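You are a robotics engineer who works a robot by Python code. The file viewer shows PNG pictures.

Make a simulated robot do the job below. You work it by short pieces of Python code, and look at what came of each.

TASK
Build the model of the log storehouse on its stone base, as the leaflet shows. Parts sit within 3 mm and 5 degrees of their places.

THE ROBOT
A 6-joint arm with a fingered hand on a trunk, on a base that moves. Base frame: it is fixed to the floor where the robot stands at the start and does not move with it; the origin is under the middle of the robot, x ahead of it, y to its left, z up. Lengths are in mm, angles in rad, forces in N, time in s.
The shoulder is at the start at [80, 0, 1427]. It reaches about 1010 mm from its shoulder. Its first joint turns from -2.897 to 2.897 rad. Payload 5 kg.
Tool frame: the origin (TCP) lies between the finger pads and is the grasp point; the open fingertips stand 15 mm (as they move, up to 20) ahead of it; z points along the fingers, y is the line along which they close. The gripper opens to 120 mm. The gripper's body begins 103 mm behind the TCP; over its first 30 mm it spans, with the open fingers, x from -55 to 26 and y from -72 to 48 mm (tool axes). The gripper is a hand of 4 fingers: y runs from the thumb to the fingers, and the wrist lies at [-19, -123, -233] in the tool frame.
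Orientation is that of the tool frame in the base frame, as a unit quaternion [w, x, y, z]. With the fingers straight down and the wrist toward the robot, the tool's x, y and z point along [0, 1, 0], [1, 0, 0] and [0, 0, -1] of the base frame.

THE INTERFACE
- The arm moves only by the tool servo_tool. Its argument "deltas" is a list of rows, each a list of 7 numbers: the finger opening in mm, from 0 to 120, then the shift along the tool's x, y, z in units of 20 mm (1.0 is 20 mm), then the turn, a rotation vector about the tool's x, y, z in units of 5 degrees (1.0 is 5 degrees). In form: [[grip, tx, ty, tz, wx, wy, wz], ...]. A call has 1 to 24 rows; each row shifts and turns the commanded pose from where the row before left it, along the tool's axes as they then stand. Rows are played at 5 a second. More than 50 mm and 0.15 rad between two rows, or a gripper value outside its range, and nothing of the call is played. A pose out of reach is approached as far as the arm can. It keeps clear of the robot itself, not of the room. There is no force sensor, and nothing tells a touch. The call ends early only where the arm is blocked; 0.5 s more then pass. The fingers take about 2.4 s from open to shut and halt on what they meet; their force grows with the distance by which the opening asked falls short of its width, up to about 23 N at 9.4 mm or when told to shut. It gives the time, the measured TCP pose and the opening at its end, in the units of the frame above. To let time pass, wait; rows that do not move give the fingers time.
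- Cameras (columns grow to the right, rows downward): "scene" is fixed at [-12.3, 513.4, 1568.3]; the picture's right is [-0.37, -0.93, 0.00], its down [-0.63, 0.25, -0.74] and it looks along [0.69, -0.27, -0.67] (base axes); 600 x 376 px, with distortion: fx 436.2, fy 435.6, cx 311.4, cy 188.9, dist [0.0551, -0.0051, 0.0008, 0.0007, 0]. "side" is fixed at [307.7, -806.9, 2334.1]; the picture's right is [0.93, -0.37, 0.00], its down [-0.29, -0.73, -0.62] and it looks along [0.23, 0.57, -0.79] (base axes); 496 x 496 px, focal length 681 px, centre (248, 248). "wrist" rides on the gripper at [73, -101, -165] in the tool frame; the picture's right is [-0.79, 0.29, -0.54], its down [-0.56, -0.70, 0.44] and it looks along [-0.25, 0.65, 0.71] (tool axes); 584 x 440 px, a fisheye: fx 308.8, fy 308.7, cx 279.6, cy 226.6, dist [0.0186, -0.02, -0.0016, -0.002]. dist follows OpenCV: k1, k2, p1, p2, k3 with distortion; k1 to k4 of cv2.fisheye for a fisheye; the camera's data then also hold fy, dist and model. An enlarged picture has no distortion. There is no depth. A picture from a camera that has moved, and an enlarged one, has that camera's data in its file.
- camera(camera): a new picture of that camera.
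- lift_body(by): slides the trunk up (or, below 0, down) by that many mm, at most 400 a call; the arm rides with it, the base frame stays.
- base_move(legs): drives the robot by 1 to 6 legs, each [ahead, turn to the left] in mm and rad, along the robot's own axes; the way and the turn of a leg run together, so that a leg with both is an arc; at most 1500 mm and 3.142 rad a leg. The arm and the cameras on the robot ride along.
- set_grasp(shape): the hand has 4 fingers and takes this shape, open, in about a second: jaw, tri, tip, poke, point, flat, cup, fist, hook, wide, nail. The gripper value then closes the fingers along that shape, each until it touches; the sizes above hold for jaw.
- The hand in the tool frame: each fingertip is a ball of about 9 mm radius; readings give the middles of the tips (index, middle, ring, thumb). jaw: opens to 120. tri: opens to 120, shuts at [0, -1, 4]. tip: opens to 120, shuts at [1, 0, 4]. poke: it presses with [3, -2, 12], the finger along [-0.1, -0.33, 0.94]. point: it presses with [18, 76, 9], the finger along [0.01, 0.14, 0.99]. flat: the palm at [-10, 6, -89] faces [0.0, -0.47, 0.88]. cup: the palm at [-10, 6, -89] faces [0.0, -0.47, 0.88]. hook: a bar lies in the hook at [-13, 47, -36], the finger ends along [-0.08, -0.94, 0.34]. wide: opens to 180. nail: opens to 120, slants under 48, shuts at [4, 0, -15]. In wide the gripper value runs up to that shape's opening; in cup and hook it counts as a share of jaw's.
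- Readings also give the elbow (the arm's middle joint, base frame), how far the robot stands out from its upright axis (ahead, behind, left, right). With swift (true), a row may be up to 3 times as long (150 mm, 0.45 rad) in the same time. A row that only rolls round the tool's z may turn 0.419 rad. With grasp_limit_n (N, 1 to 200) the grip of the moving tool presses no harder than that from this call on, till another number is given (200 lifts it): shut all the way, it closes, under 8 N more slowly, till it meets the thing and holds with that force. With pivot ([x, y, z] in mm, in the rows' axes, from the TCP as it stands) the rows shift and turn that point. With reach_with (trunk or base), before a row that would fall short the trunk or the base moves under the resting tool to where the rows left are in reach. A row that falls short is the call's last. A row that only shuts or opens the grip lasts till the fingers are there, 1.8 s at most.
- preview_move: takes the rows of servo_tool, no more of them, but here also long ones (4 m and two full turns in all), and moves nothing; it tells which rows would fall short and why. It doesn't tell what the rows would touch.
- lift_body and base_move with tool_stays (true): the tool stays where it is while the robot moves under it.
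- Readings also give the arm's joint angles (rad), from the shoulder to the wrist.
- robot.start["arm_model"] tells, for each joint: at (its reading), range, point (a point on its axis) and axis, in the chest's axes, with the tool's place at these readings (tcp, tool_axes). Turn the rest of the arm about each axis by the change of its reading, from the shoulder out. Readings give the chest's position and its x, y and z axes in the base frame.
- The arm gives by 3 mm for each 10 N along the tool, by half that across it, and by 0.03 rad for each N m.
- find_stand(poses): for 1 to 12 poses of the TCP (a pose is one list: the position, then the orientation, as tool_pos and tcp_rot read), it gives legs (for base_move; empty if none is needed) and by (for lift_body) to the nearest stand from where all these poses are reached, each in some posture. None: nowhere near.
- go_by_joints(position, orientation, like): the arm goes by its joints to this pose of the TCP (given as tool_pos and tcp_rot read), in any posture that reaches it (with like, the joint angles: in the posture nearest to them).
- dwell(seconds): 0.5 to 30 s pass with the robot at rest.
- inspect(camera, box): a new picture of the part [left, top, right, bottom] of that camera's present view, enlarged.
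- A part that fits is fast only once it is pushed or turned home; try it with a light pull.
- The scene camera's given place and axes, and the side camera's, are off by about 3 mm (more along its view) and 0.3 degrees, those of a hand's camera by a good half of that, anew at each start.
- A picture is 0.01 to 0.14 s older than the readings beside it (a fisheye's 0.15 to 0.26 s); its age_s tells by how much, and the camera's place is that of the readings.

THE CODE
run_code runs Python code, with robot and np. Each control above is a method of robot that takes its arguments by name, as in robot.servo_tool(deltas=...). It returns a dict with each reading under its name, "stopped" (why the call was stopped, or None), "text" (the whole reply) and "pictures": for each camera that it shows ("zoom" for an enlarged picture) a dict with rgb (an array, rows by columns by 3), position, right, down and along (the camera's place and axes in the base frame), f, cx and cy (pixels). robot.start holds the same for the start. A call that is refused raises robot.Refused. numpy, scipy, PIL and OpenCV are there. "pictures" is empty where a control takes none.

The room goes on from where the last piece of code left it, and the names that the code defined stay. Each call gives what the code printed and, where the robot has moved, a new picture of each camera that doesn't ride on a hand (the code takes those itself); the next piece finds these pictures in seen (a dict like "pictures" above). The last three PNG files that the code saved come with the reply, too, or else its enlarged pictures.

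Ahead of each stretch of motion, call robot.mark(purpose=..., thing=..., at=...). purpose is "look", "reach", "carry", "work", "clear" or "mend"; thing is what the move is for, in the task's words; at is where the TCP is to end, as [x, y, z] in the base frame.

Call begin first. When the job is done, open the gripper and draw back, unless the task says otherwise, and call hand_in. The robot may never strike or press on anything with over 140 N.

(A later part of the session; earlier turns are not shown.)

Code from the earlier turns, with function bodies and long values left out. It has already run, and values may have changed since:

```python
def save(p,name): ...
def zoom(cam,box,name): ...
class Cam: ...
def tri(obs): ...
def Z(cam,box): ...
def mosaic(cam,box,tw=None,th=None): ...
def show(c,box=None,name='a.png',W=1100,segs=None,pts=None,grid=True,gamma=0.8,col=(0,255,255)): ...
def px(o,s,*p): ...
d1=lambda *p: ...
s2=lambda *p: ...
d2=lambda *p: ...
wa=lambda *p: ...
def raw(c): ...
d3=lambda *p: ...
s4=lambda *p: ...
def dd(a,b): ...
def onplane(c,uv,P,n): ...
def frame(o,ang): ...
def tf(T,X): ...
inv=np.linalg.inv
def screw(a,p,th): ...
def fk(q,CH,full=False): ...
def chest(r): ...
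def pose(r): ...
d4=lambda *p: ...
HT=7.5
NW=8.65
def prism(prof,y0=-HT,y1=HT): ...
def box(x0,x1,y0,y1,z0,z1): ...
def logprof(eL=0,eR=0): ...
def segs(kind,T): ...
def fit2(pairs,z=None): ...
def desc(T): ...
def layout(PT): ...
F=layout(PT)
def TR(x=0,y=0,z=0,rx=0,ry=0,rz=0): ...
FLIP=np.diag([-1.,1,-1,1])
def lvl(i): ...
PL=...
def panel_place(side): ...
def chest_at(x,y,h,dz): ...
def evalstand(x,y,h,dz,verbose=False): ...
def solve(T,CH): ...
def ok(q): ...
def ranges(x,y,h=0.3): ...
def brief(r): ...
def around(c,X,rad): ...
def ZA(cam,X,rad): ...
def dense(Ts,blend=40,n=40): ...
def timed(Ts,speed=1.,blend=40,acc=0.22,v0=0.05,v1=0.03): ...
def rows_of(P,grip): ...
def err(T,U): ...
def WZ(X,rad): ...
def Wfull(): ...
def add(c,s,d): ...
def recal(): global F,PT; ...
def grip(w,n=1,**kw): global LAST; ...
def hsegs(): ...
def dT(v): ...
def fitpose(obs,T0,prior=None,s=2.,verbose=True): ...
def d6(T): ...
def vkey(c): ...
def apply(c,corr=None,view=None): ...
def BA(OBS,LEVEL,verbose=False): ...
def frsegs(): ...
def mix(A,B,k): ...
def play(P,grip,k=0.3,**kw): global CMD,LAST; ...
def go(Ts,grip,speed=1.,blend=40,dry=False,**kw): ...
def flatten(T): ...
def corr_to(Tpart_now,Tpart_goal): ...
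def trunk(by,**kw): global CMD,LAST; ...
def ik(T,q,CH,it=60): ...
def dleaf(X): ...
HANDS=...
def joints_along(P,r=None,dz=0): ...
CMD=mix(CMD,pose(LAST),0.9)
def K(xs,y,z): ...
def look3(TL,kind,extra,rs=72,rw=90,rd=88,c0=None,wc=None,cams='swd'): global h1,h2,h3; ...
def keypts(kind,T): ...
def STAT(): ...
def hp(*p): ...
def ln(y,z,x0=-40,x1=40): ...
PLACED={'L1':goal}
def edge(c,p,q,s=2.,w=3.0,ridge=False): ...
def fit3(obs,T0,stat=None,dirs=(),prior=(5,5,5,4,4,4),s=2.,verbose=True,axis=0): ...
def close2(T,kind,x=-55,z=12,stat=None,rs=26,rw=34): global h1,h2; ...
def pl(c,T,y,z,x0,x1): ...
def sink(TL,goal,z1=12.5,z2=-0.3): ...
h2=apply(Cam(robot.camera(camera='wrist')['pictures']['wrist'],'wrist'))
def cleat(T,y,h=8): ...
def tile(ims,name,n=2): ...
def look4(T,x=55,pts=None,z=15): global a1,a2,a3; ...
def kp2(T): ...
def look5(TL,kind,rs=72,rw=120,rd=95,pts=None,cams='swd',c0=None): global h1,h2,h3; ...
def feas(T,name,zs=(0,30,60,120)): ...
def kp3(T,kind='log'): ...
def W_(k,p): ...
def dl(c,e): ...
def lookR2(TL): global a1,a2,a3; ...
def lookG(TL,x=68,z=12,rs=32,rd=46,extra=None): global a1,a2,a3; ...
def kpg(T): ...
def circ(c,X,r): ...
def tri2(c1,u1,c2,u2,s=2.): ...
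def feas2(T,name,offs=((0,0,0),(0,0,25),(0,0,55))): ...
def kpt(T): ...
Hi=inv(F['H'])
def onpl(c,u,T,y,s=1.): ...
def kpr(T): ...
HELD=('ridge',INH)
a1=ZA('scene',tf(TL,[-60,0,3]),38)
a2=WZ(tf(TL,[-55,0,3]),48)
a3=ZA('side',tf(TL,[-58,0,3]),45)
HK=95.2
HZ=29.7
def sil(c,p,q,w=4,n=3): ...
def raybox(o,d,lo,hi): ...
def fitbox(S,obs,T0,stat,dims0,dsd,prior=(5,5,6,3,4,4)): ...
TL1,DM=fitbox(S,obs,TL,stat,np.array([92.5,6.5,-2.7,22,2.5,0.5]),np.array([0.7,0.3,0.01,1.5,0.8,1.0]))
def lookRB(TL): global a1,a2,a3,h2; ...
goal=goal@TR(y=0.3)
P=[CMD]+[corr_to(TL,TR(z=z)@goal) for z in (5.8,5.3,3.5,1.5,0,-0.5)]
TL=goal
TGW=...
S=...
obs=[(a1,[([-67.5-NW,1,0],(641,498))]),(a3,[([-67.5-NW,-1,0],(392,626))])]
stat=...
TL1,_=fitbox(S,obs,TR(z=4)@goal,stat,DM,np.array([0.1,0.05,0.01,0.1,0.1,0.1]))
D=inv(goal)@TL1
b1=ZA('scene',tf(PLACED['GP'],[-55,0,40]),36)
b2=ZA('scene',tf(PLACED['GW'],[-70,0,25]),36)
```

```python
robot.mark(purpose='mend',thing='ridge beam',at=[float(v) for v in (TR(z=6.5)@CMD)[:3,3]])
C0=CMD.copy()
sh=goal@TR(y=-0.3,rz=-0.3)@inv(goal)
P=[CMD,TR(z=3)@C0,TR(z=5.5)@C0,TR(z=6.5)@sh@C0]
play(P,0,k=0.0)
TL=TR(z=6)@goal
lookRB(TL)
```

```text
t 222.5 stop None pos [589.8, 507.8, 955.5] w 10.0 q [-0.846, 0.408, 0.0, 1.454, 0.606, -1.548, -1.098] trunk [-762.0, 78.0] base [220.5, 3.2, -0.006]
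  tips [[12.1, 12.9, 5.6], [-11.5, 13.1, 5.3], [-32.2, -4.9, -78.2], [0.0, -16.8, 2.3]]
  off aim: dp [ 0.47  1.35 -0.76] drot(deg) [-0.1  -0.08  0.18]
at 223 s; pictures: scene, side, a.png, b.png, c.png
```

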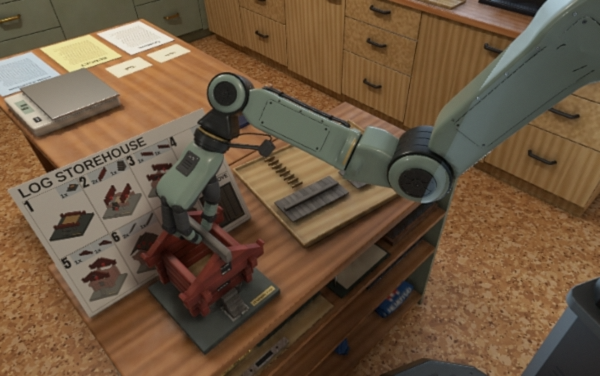

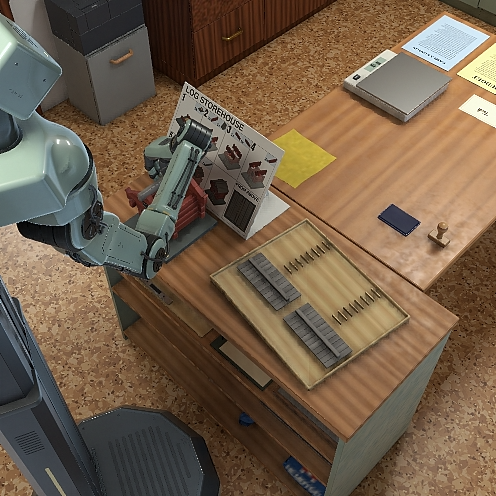

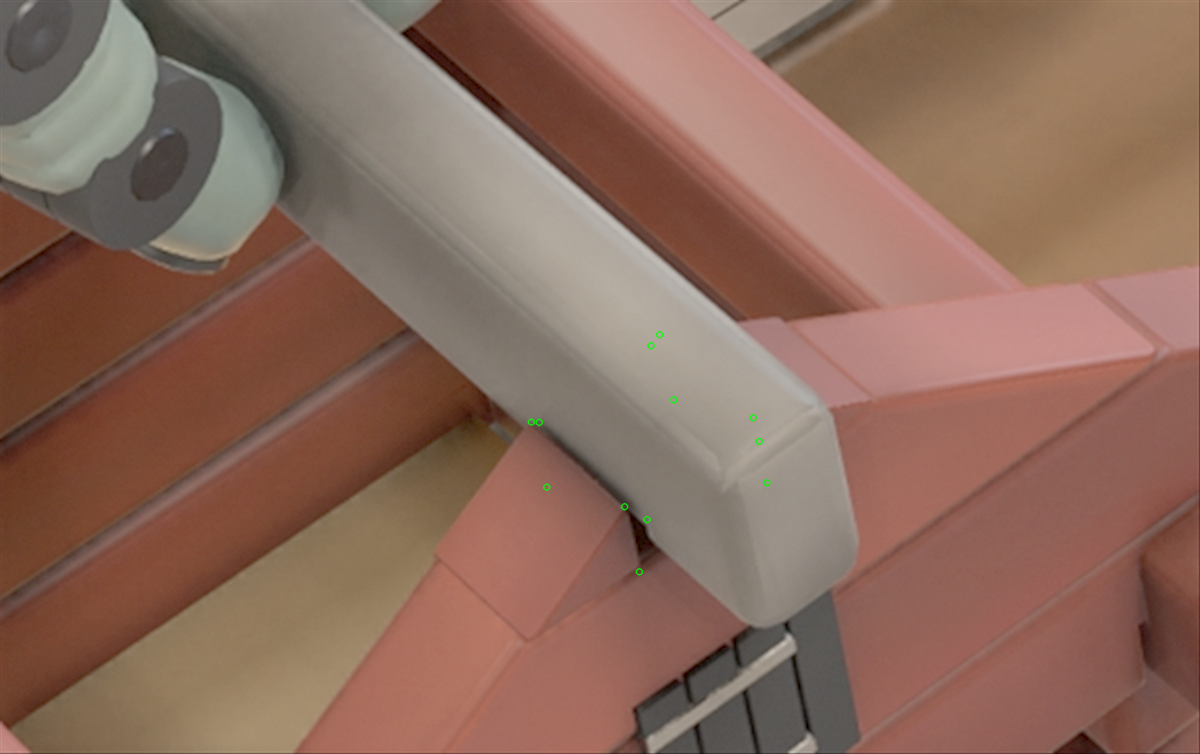

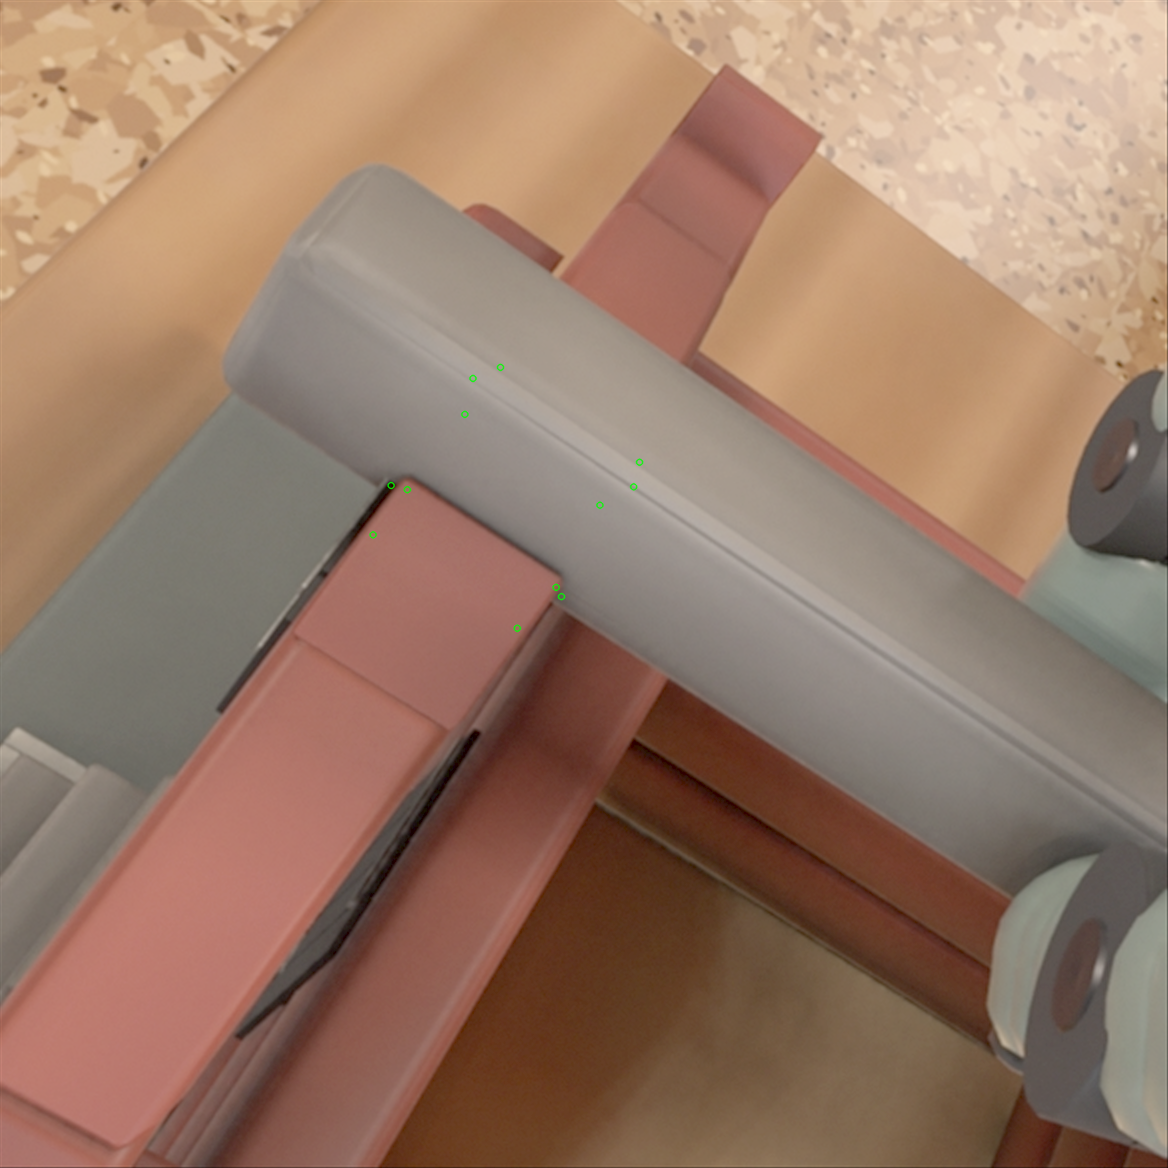

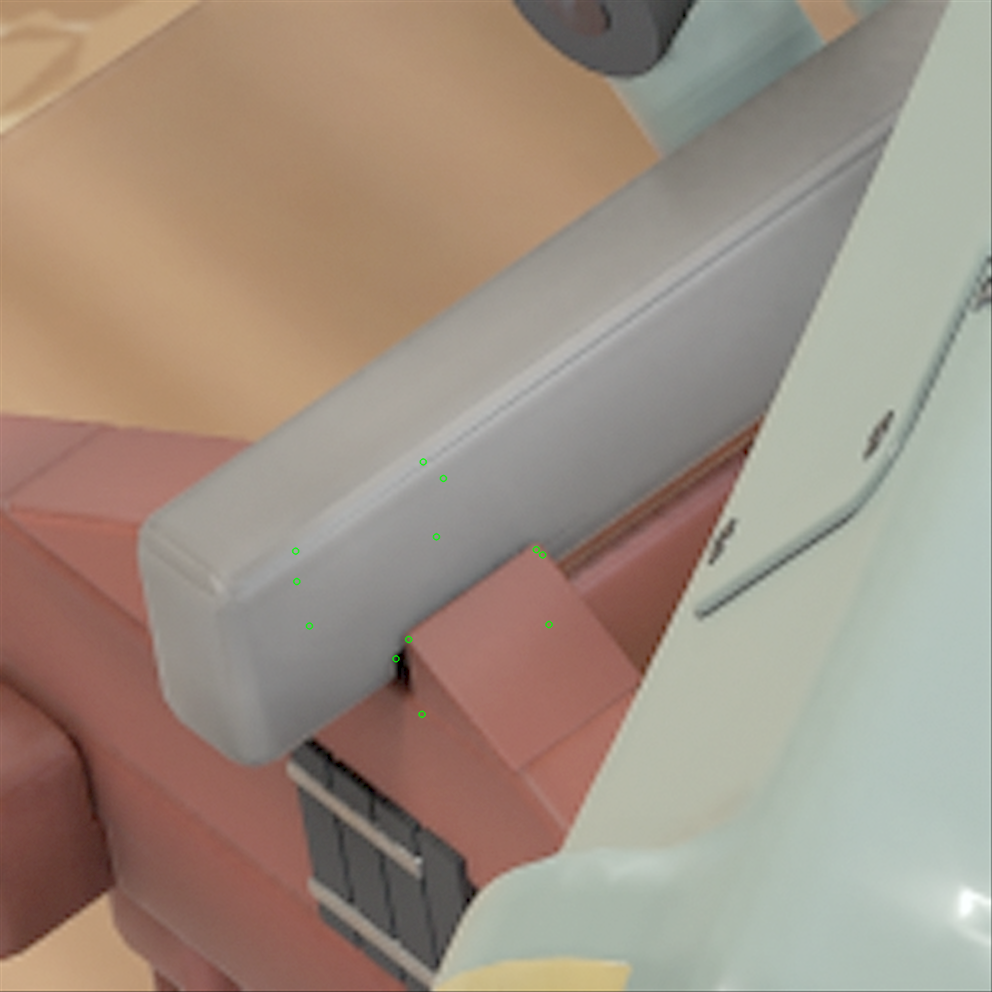

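```python
ptsG=lambda T:np.r_[kpg(T),tf(T,[[s*84,-HT,26] for s in(-1,1)]+[[s*20.8,y,67.6] for s in(-1,1) for y in(-7.7,7.7)])]
b1=ZA('scene',tf(PLACED['GP'],[-60,0,35]),36); show(b1,None,'a.png',1200,grid=False,gamma=0.55,pts=ptsG(PLACED['GP']))
b3=ZA('side',tf(PLACED['GP'],[62,0,35]),46); show(b3,None,'c.png',992,grid=False,gamma=0.55,pts=ptsG(PLACED['GP']))
b2=WZ(tf(PLACED['GP'],[12,0,70]),42); show(b2,None,'b.png',1168,grid=False,gamma=0.55,pts=np.r_[ptsG(PLACED['GP']),tf(TL,[[67.5+d,-6.74,1.03] for d in(-NW,NW)])])
```

```text
at 223 s; pictures: a.png, c.png, b.png
```

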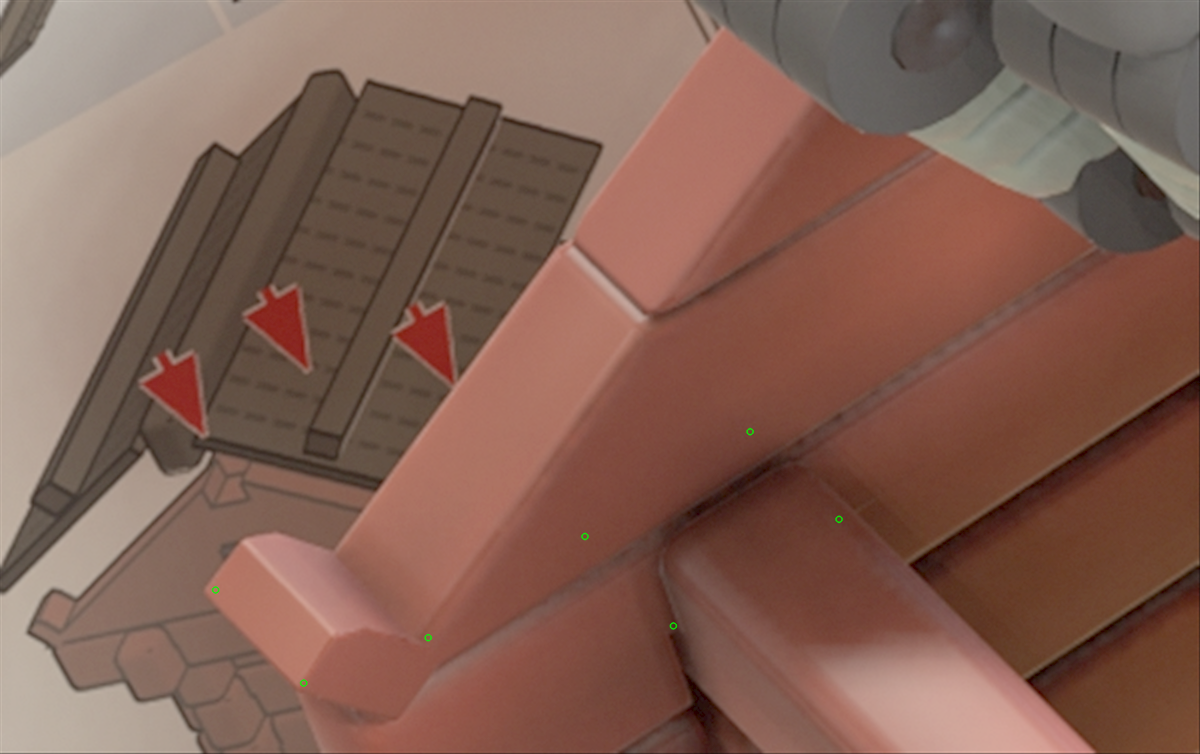

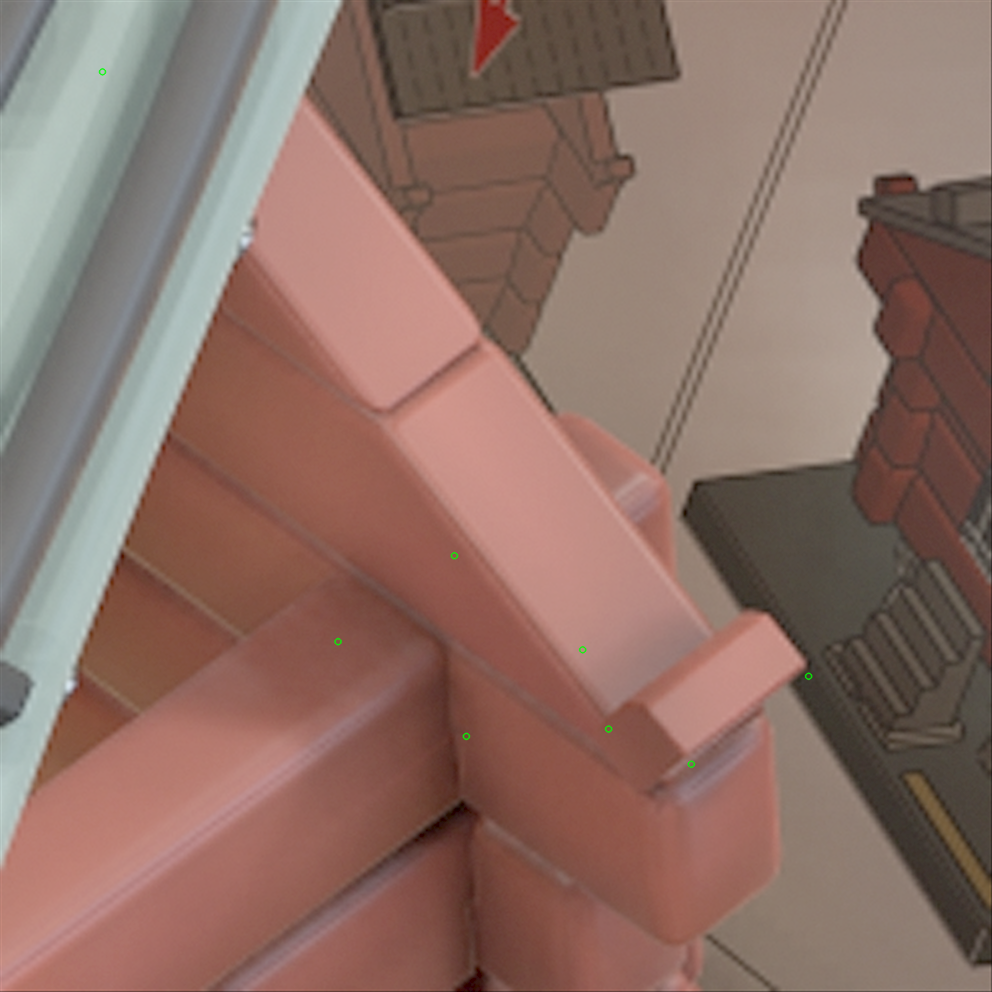

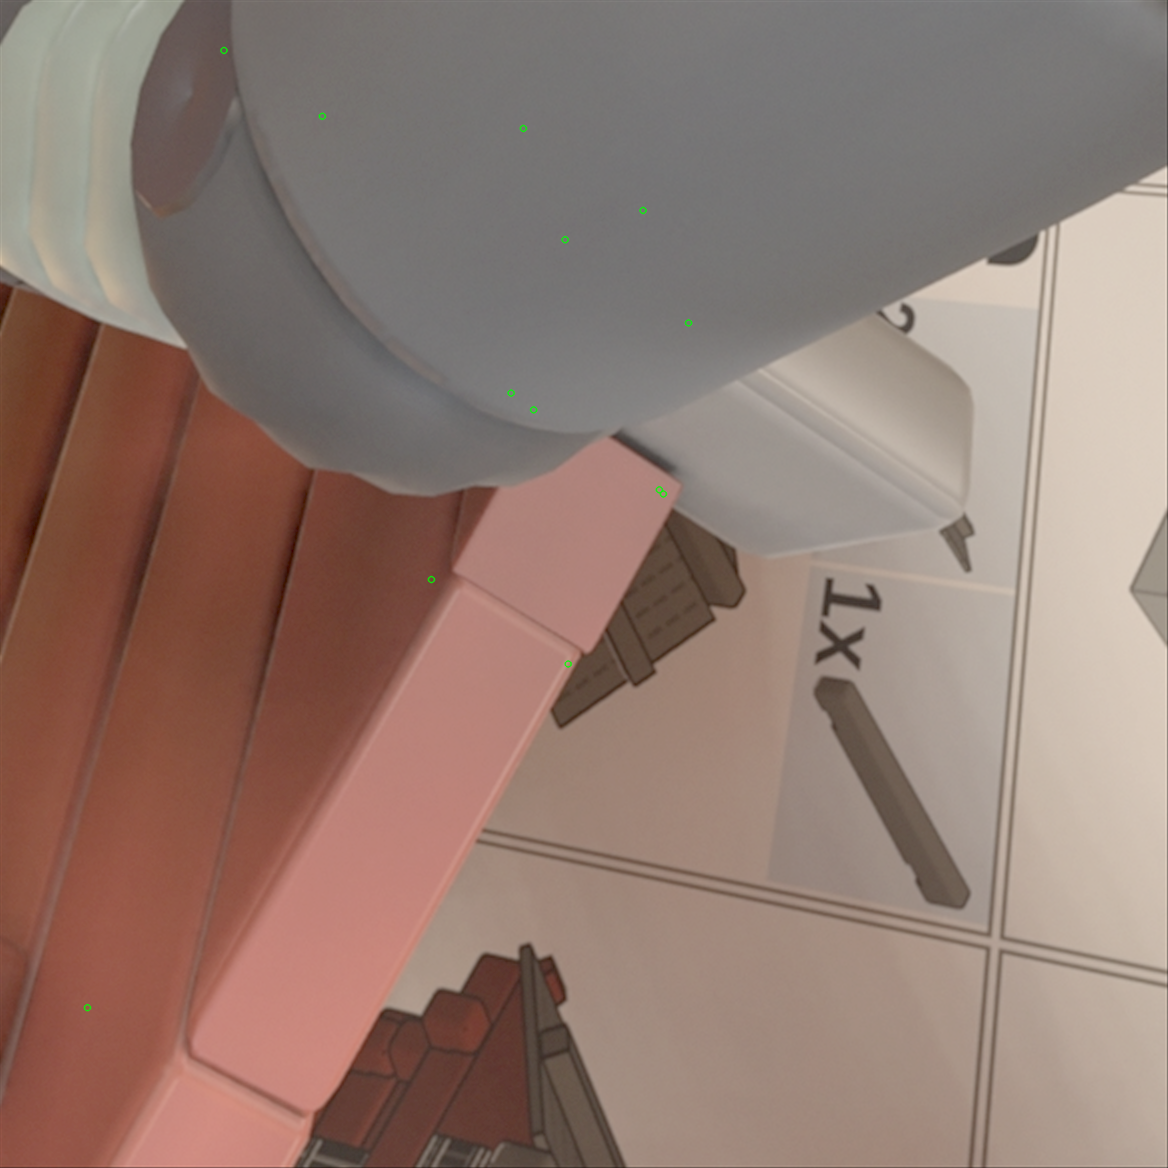

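```python
PLACED['GP']=PLACED['GP']@TR(x=-0.75,y=0.55)
robot.mark(purpose='carry',thing='ridge beam',at=[float(v) for v in (TR(z=-6)@CMD)[:3,3]])
C0=goal@TR(x=0.3)@inv(goal)@CMD
P=[CMD]+[TR(z=z)@C0 for z in (-0.7,-1.5,-2.3,-3.2,-4.4,-5.6,-6.2)]
play(P,0,k=0.0)
TL=goal
lookRB(TL)
```

```text
t 224.2 stop None pos [589.1, 508.4, 950.4] w 10.0 q [-0.846, 0.407, 0.0, 1.442, 0.606, -1.536, -1.108] trunk [-762.0, 78.0] base [220.5, 3.2, -0.006]
  tips [[12.1, 12.9, 5.6], [-11.5, 13.1, 5.3], [-32.2, -4.9, -78.2], [-0.2, -14.7, 2.7]]
  off aim: dp [-0.5   1.83  0.34] drot(deg) [-0.1  -0.09  0.3 ]
at 224 s; pictures: scene, side, a.png, b.png, c.png
```

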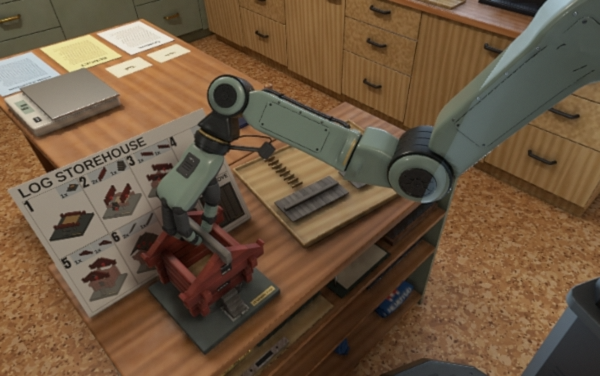

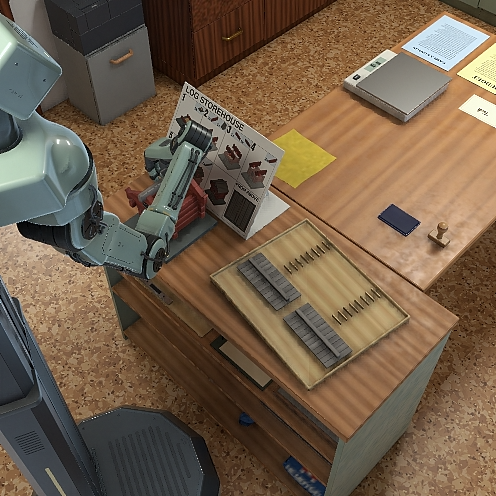

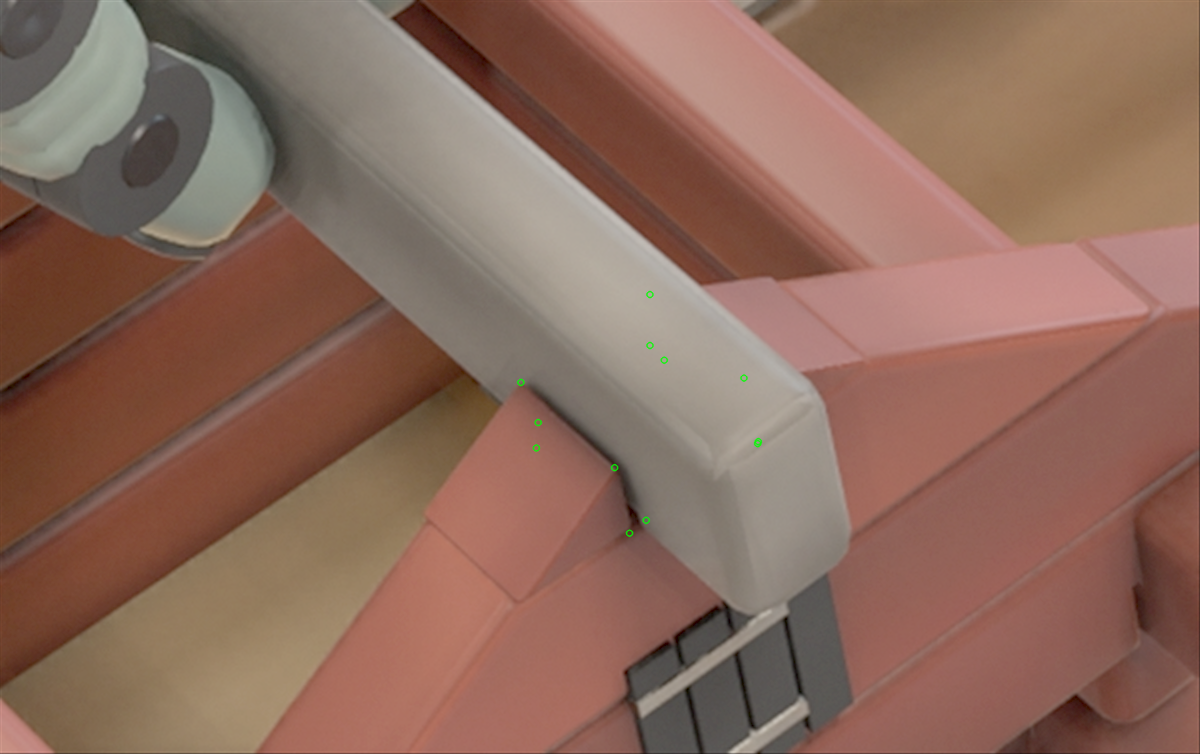

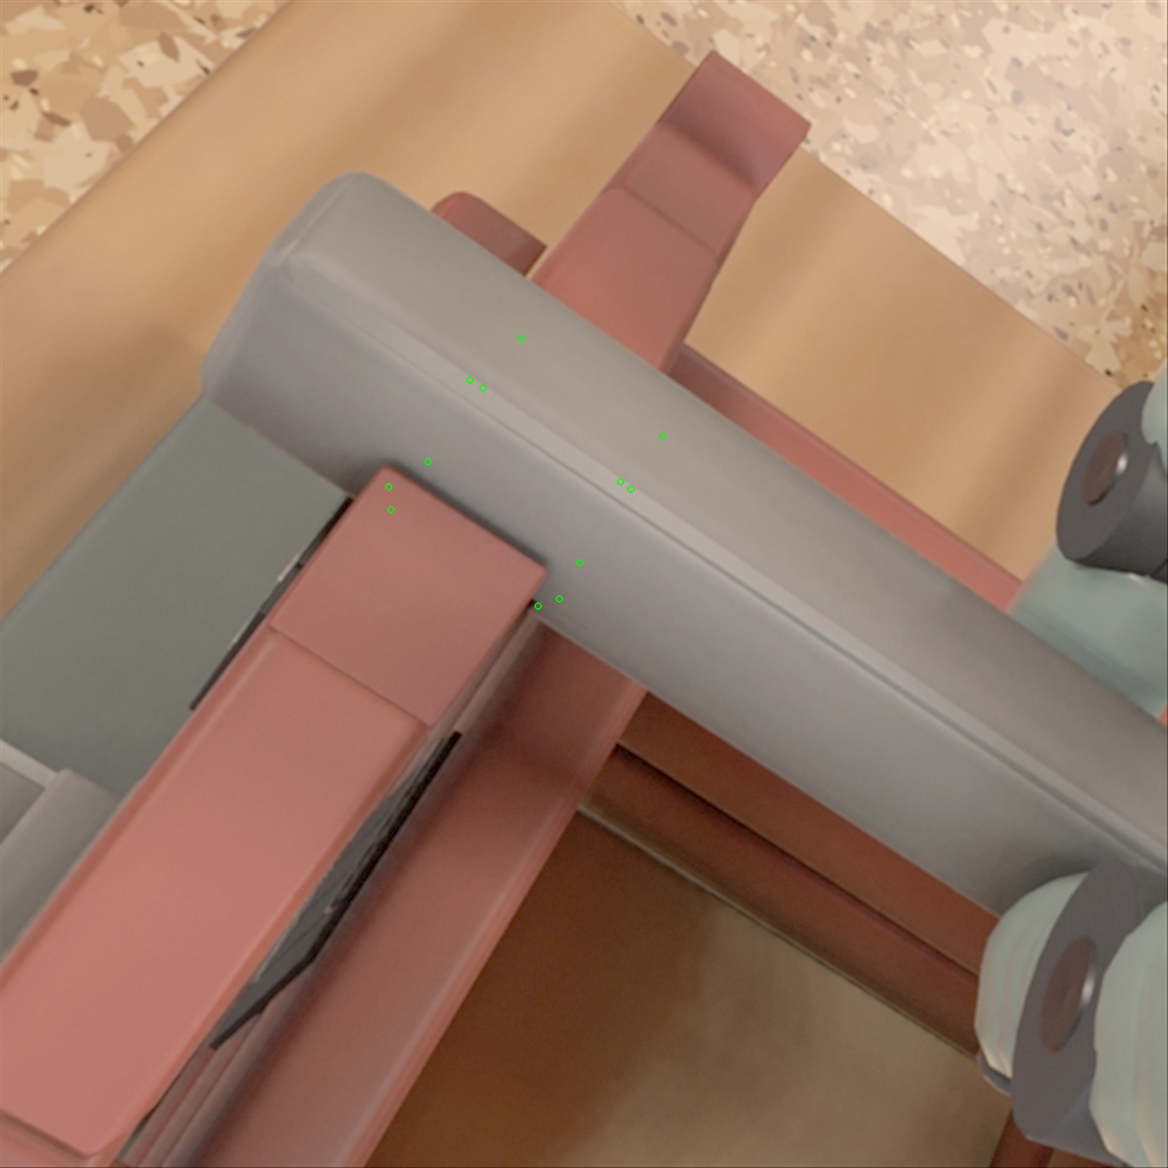

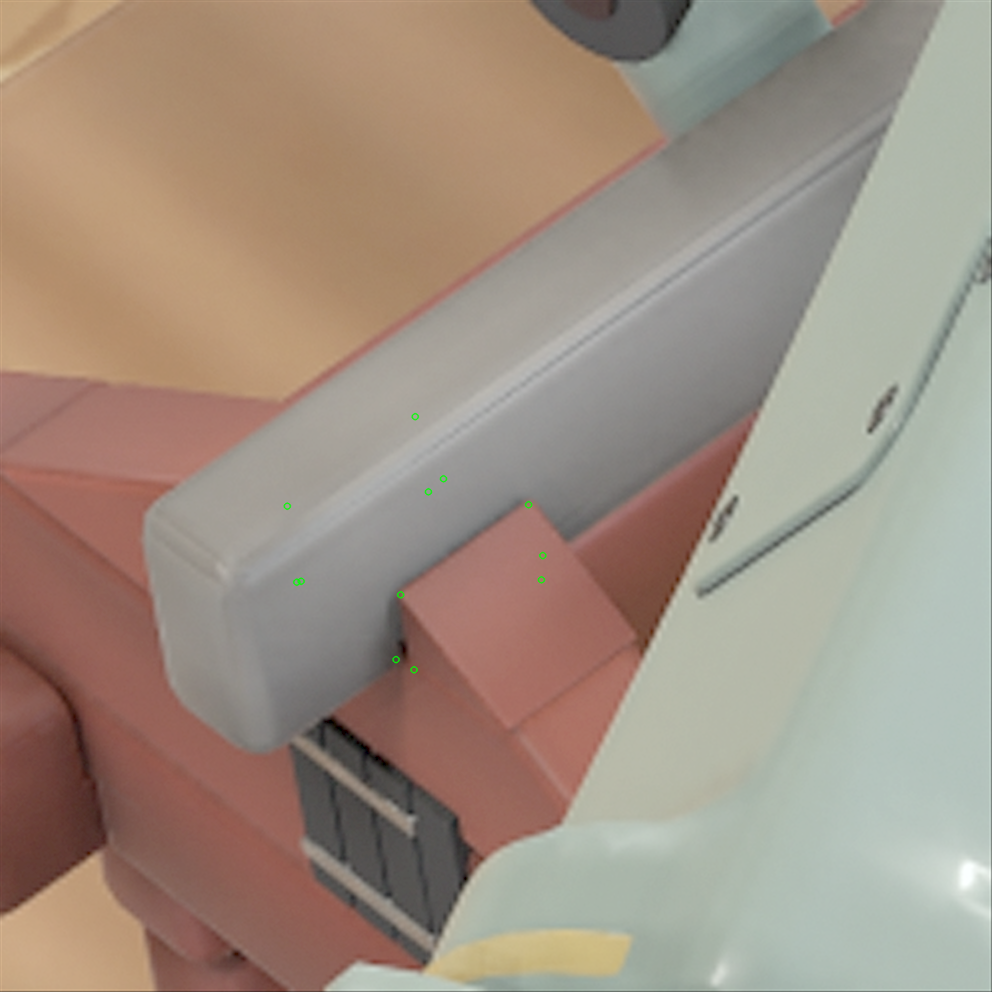

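```python
import inspect as _i
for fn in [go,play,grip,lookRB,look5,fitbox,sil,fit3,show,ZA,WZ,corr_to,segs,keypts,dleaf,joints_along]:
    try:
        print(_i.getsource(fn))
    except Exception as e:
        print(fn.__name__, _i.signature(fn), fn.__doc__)
print(d6(CMD) if callable(d6) else None)
print({k:np.round(d6(v),2) for k,v in PLACED.items()})
print({k:np.round(d6(v),2) for k,v in F.items()})
print({k:np.round(d6(v),2) for k,v in PL.items()})
```

```text
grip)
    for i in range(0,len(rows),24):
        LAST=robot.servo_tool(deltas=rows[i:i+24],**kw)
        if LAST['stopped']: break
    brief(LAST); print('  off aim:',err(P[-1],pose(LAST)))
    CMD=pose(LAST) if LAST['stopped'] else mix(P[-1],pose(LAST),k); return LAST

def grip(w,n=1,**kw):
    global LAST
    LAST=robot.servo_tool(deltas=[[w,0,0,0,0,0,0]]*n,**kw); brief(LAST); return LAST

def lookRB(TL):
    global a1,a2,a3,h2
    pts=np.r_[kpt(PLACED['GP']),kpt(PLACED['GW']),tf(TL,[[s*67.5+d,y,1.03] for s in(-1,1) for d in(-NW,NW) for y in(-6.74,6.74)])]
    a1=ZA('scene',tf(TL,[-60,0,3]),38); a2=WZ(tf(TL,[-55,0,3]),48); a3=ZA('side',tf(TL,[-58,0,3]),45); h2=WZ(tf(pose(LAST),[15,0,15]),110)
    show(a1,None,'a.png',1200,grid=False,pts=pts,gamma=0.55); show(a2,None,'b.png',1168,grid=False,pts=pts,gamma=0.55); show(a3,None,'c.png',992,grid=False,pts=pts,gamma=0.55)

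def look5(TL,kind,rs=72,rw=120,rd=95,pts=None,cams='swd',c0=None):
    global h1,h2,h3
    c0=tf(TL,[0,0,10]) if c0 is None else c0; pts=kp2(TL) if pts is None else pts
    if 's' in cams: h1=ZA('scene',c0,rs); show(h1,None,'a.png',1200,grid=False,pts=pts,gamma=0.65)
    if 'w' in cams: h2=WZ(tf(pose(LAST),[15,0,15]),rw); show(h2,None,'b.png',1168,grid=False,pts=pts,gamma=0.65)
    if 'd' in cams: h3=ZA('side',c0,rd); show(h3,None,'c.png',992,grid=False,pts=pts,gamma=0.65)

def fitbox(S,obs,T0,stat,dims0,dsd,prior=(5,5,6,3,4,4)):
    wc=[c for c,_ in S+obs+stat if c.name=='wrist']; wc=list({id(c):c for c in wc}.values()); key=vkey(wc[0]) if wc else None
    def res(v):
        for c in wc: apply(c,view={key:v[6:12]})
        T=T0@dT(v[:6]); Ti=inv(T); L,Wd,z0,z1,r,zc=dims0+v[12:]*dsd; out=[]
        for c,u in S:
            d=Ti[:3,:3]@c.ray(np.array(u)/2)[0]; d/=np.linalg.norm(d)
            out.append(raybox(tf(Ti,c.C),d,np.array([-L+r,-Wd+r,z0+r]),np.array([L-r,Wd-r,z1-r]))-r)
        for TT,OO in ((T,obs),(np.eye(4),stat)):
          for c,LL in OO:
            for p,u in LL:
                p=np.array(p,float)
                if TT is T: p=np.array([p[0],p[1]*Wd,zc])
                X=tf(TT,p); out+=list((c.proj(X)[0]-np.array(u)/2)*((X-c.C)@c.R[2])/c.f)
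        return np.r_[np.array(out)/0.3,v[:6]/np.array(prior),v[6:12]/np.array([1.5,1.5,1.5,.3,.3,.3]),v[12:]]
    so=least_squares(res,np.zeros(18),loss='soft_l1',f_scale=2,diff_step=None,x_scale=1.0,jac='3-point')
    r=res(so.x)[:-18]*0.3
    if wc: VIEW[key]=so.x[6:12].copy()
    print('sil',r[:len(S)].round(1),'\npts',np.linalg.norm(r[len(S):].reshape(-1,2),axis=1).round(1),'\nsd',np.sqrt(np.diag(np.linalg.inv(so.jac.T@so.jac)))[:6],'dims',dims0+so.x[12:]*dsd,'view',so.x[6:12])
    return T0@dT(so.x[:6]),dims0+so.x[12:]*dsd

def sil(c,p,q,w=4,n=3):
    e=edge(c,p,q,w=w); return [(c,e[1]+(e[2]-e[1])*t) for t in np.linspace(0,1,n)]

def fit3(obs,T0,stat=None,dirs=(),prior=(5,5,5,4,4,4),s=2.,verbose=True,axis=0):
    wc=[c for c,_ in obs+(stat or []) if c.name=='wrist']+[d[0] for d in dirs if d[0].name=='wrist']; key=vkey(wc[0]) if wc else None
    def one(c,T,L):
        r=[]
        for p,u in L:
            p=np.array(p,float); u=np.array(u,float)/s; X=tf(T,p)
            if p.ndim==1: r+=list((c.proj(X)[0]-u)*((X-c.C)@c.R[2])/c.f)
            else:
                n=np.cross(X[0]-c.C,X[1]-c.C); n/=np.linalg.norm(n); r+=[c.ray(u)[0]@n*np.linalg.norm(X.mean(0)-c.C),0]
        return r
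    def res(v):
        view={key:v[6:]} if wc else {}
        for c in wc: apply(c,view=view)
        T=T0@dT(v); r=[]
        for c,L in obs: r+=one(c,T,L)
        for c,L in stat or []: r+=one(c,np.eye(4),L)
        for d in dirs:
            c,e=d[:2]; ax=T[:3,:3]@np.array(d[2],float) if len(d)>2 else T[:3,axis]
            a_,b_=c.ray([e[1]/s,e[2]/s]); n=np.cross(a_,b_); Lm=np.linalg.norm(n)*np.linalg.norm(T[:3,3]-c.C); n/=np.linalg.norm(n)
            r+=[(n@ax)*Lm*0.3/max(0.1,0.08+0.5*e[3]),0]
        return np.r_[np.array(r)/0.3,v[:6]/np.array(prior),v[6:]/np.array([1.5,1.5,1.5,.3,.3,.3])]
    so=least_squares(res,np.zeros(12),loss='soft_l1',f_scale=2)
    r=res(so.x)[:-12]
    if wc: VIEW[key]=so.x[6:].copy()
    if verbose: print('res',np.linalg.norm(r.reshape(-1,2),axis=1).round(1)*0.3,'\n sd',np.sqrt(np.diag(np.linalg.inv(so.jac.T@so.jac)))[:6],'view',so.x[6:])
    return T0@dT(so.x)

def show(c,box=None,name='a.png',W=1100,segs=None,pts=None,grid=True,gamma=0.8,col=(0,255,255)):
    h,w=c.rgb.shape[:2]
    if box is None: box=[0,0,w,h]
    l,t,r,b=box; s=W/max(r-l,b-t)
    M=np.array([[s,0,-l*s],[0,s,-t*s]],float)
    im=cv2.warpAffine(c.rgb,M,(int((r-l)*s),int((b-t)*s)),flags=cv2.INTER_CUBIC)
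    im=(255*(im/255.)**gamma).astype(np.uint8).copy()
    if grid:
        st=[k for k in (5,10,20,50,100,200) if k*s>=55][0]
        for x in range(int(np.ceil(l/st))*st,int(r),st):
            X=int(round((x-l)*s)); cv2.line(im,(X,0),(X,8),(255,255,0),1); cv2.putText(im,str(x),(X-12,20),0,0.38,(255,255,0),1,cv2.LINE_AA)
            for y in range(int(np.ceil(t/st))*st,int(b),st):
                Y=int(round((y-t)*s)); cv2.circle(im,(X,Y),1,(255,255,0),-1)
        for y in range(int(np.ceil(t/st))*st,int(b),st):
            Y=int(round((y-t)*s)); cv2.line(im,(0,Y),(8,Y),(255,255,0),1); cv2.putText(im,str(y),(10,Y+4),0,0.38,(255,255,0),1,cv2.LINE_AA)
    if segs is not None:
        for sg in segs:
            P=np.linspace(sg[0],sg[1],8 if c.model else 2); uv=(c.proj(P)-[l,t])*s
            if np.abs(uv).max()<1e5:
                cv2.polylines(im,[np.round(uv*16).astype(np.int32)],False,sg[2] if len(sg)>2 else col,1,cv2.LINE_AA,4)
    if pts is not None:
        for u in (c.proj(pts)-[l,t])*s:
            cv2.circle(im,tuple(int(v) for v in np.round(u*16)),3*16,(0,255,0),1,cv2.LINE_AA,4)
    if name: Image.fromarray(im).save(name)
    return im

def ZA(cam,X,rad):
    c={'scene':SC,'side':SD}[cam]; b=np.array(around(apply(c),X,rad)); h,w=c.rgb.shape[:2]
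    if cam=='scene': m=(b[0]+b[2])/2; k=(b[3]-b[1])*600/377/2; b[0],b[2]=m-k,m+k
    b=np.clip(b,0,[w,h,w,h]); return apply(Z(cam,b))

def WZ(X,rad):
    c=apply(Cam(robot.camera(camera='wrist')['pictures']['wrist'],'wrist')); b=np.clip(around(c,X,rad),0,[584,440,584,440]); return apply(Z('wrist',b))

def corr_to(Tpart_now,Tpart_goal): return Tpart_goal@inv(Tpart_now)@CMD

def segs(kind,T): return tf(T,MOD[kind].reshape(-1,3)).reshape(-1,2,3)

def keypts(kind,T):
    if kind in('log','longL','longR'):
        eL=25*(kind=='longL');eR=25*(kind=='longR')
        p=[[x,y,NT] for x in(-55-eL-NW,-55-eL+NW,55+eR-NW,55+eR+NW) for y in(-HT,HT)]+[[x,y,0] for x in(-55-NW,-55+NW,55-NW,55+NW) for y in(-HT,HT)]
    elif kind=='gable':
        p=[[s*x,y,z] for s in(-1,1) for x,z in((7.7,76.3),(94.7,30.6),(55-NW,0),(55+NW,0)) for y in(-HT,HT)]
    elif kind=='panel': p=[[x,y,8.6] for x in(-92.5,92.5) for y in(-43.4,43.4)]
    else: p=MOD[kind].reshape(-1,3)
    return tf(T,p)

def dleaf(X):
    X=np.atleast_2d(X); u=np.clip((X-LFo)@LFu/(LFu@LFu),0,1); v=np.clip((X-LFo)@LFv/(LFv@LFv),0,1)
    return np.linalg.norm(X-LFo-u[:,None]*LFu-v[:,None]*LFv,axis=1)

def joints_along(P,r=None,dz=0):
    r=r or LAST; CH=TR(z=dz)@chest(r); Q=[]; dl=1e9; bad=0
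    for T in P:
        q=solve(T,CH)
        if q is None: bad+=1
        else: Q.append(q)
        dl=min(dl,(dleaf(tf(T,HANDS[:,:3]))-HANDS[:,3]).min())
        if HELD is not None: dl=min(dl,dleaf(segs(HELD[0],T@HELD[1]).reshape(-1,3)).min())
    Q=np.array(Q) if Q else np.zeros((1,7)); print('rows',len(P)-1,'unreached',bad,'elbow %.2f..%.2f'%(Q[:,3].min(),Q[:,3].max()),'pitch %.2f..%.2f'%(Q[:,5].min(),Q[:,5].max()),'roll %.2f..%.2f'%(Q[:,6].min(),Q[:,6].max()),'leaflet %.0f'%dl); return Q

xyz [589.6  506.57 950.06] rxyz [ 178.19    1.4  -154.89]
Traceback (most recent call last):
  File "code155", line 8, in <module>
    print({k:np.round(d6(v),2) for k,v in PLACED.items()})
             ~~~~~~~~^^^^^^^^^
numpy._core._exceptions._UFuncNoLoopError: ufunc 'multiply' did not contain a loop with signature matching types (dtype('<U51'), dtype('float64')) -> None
at 224 s; pictures: none, as the robot has not moved
```

```python
for k,v in PLACED.items(): print(k,d6(Hi@v))
for k,v in F.items(): print(k,d6(v))
for k,v in PL.items(): print(k,d6(v))
print(HELD and (HELD[0],d6(HELD[1])))
print(HANDS.round(0))
```

```text
L1 xyz [-55.    0.   -8.7] rxyz [ 0.  0. 90.]
L3 xyz [55.   0.  -8.7] rxyz [ 0.  0. 90.]
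R3 xyz [ 0.  55.4 14.4] rxyz [ 0.  0. -0.]
R1 xyz [  0.2 -54.5  14.4] rxyz [ 0.  0. -0.]
L2 xyz [-54.35   0.03  37.55] rxyz [ 0.13  0.1  90.07]
R2 xyz [56.06  1.07 37.25] rxyz [  0.06   0.15 -89.93]
GP xyz [-0.13 55.64 61.75] rxyz [0.  0.  0.4]
GW xyz [  0.55 -79.6   61.7 ] rxyz [0.  0.  0.1]
L1 xyz [859.21 221.6  757.29] rxyz [  0.     0.   -75.54]
L2 xyz [901.42 222.16 757.17] rxyz [  0.     0.   -75.43]
L3 xyz [938.46 242.04 757.13] rxyz [  0.     0.   -75.57]
R1 xyz [912.06  17.96 757.22] rxyz [  0.     0.   -75.38]
R2 xyz [948.96  37.97 757.26] rxyz [  0.     0.   -75.52]
R3 xyz [991.29  38.58 757.26] rxyz [  0.     0.   -75.45]
GW xyz [834.62 216.81 757.53] rxyz [  0.     0.   -75.54]
GP xyz [978.05 252.34 757.53] rxyz [  0.     0.   -75.41]
p1 xyz [780.75 201.19 756.87] rxyz [  0.     0.   -75.36]
p2 xyz [831.44  -8.42 756.86] rxyz [  0.     0.   -76.41]
ST xyz [758.89 -70.79 756.47] rxyz [  0.     0.   -87.04]
H xyz [602.81 513.86 805.76] rxyz [  0.     0.   -66.25]
RB xyz [706.54 155.68 757.27] rxyz [  0.     0.   -75.28]
GWold xyz [978.05 252.34 757.53] rxyz [  0.     0.   -75.41]
GPold xyz [1030.94   48.99  757.52] rxyz [  0.     0.   -75.46]
ST xyz [  0.  -88.7 -37.7] rxyz [ 0.  0. 90.]
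L1 xyz [-55.    0.   -8.7] rxyz [ 0.  0. 90.]
L3 xyz [55.   0.  -8.7] rxyz [ 0.  0. 90.]
R3 xyz [ 0.  55.  17.1] rxyz [0. 0. 0.]
R1 xyz [  0.  -55.   17.1] rxyz [0. 0. 0.]
L2 xyz [-55.    0.   42.9] rxyz [ 0.  0. 90.]
R2 xyz [55.   0.  42.9] rxyz [  0.   0. -90.]
GP xyz [ 0.  55.  68.7] rxyz [0. 0. 0.]
GW xyz [  0.  -80.   68.7] rxyz [0. 0. 0.]
RB xyz [  0.  -12.5 135.1] rxyz [ 0.  0. 90.]
p1 xyz [-45.58 -12.5  114.95] rxyz [-32.96   0.    90.  ]
p2 xyz [ 45.58 -12.5  114.95] rxyz [-32.96   0.   -90.  ]
('ridge', 'xyz [ 0.02 -1.56 17.91] rxyz [ 178.      0.02 -179.39]')
[[   9.   25.    5.   11.]
 [ -12.   25.    5.   11.]
 [   9.   45.  -39.   12.]
 [ -12.   45.  -39.   12.]
 [ -34.   40.  -39.   12.]
 [   9.   38.  -85.   16.]
 [ -36.   38.  -85.   16.]
 [   0.  -25.    3.   12.]
 [   5.  -50.  -64.   22.]
 [ -15.  -20. -125.   45.]
 [ -19.  -80. -180.   50.]
 [ -19. -123. -233.   65.]
 [  73. -101. -165.   25.]]
at 224 s; pictures: none, as the robot has not moved
```

```python
Gp=TR(z=23)@TR(rx=2)@FLIP
ang=np.degrees(np.arctan2(50.3,76.15)); print(ang)
def pgoal(s,up=0,n=0):
    # s=-1 left slope, +1 right slope; house frame
    a=np.radians(ang); u=np.array([-s*np.cos(a),0,np.sin(a)]); nn=np.array([s*np.sin(a),0,np.cos(a)])
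    J=np.array([0.25+s*84,-12.2,61.72+26.0]); o=J+u*(43.4+up)+nn*(n-4.6)
    T=TR(*o,rx=(-ang if s<0 else ang),rz=90); 
    return F['H']@TR(y=-12.2)@TR(rz=0.25)@TR(y=12.2)@T
for s in(-1,1): print(d6(Hi@pgoal(s)), d6(pgoal(s)@Gp))
print('CMD',d6(CMD)); print('p1 grasp',d6(F['p1']@Gp)); print('p2 grasp',d6(F['p2']@Gp))
HELD_=HELD; HELD=None
Tup=TR(z=55)@CMD
Th=TR(z=50)@F['p1']@Gp
mid=mix(Tup,Th,0.45); mid[2,3]=995
P=go([Tup,mid,TR(z=50)@Th,Th],25,dry=True)
for T in P: print(np.round(tf(Hi,T[:3,3]),0), np.round(T[:3,3],0))
HELD=HELD_
c=ZA('side',F['p1'][:3,3],130); show(c,None,'c.png',992,grid=False,segs=segs('panel',F['p1']))
c=ZA('scene',F['p1'][:3,3],90); show(c,None,'a.png',1200,grid=False,segs=segs('panel',F['p1']))
```

```text
33.44629421704384
xyz [-45.  -12.4 107.8] rxyz [-33.45   0.    90.25] xyz [568.19 561.64 932.76] rxyz [-148.55    0.   -156.  ]
xyz [ 45.5 -12.  107.8] rxyz [33.45  0.   90.25] xyz [615.31 455.8  932.76] rxyz [ 144.55    0.   -156.  ]
CMD xyz [589.6  506.57 950.06] rxyz [ 178.19    1.4  -154.89]
p1 grasp xyz [780.75 201.19 779.87] rxyz [178.     0.   104.64]
p2 grasp xyz [831.44  -8.42 779.86] rxyz [178.     0.   103.59]
rows 20 unreached 0 elbow 1.42..1.90 pitch -1.63..-0.95 roll -1.12..0.16 leaflet 135
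[  1. -15. 144.] [590. 507. 950.]
[  1. -15. 152.] [590. 507. 958.]
[  2. -15. 169.] [590. 506. 975.]
[ 12. -13. 193.] [596. 497. 999.]
[ 35. -10. 197.] [ 608.  478. 1003.]
[ 63.  -6. 195.] [ 622.  454. 1001.]
[ 90.  -2. 194.] [637. 430. 999.]
[118.   2. 192.] [652. 407. 998.]
[145.   6. 190.] [667. 383. 995.]
[173.  10. 181.] [682. 360. 987.]
[201.  14. 166.] [696. 336. 972.]
[228.  18. 150.] [711. 312. 956.]
[256.  22. 134.] [726. 289. 940.]
[283.  26. 118.] [741. 265. 924.]
[308.  30. 104.] [754. 244. 909.]
[329.  33.  91.] [765. 226. 897.]
[346.  35.  76.] [774. 211. 882.]
[355.  37.  56.] [779. 203. 862.]
[358.  37.  39.] [781. 201. 845.]
[358.  37.  29.] [781. 201. 834.]
[358.  37.  24.] [781. 201. 830.]
at 224 s; pictures: c.png, a.png
```

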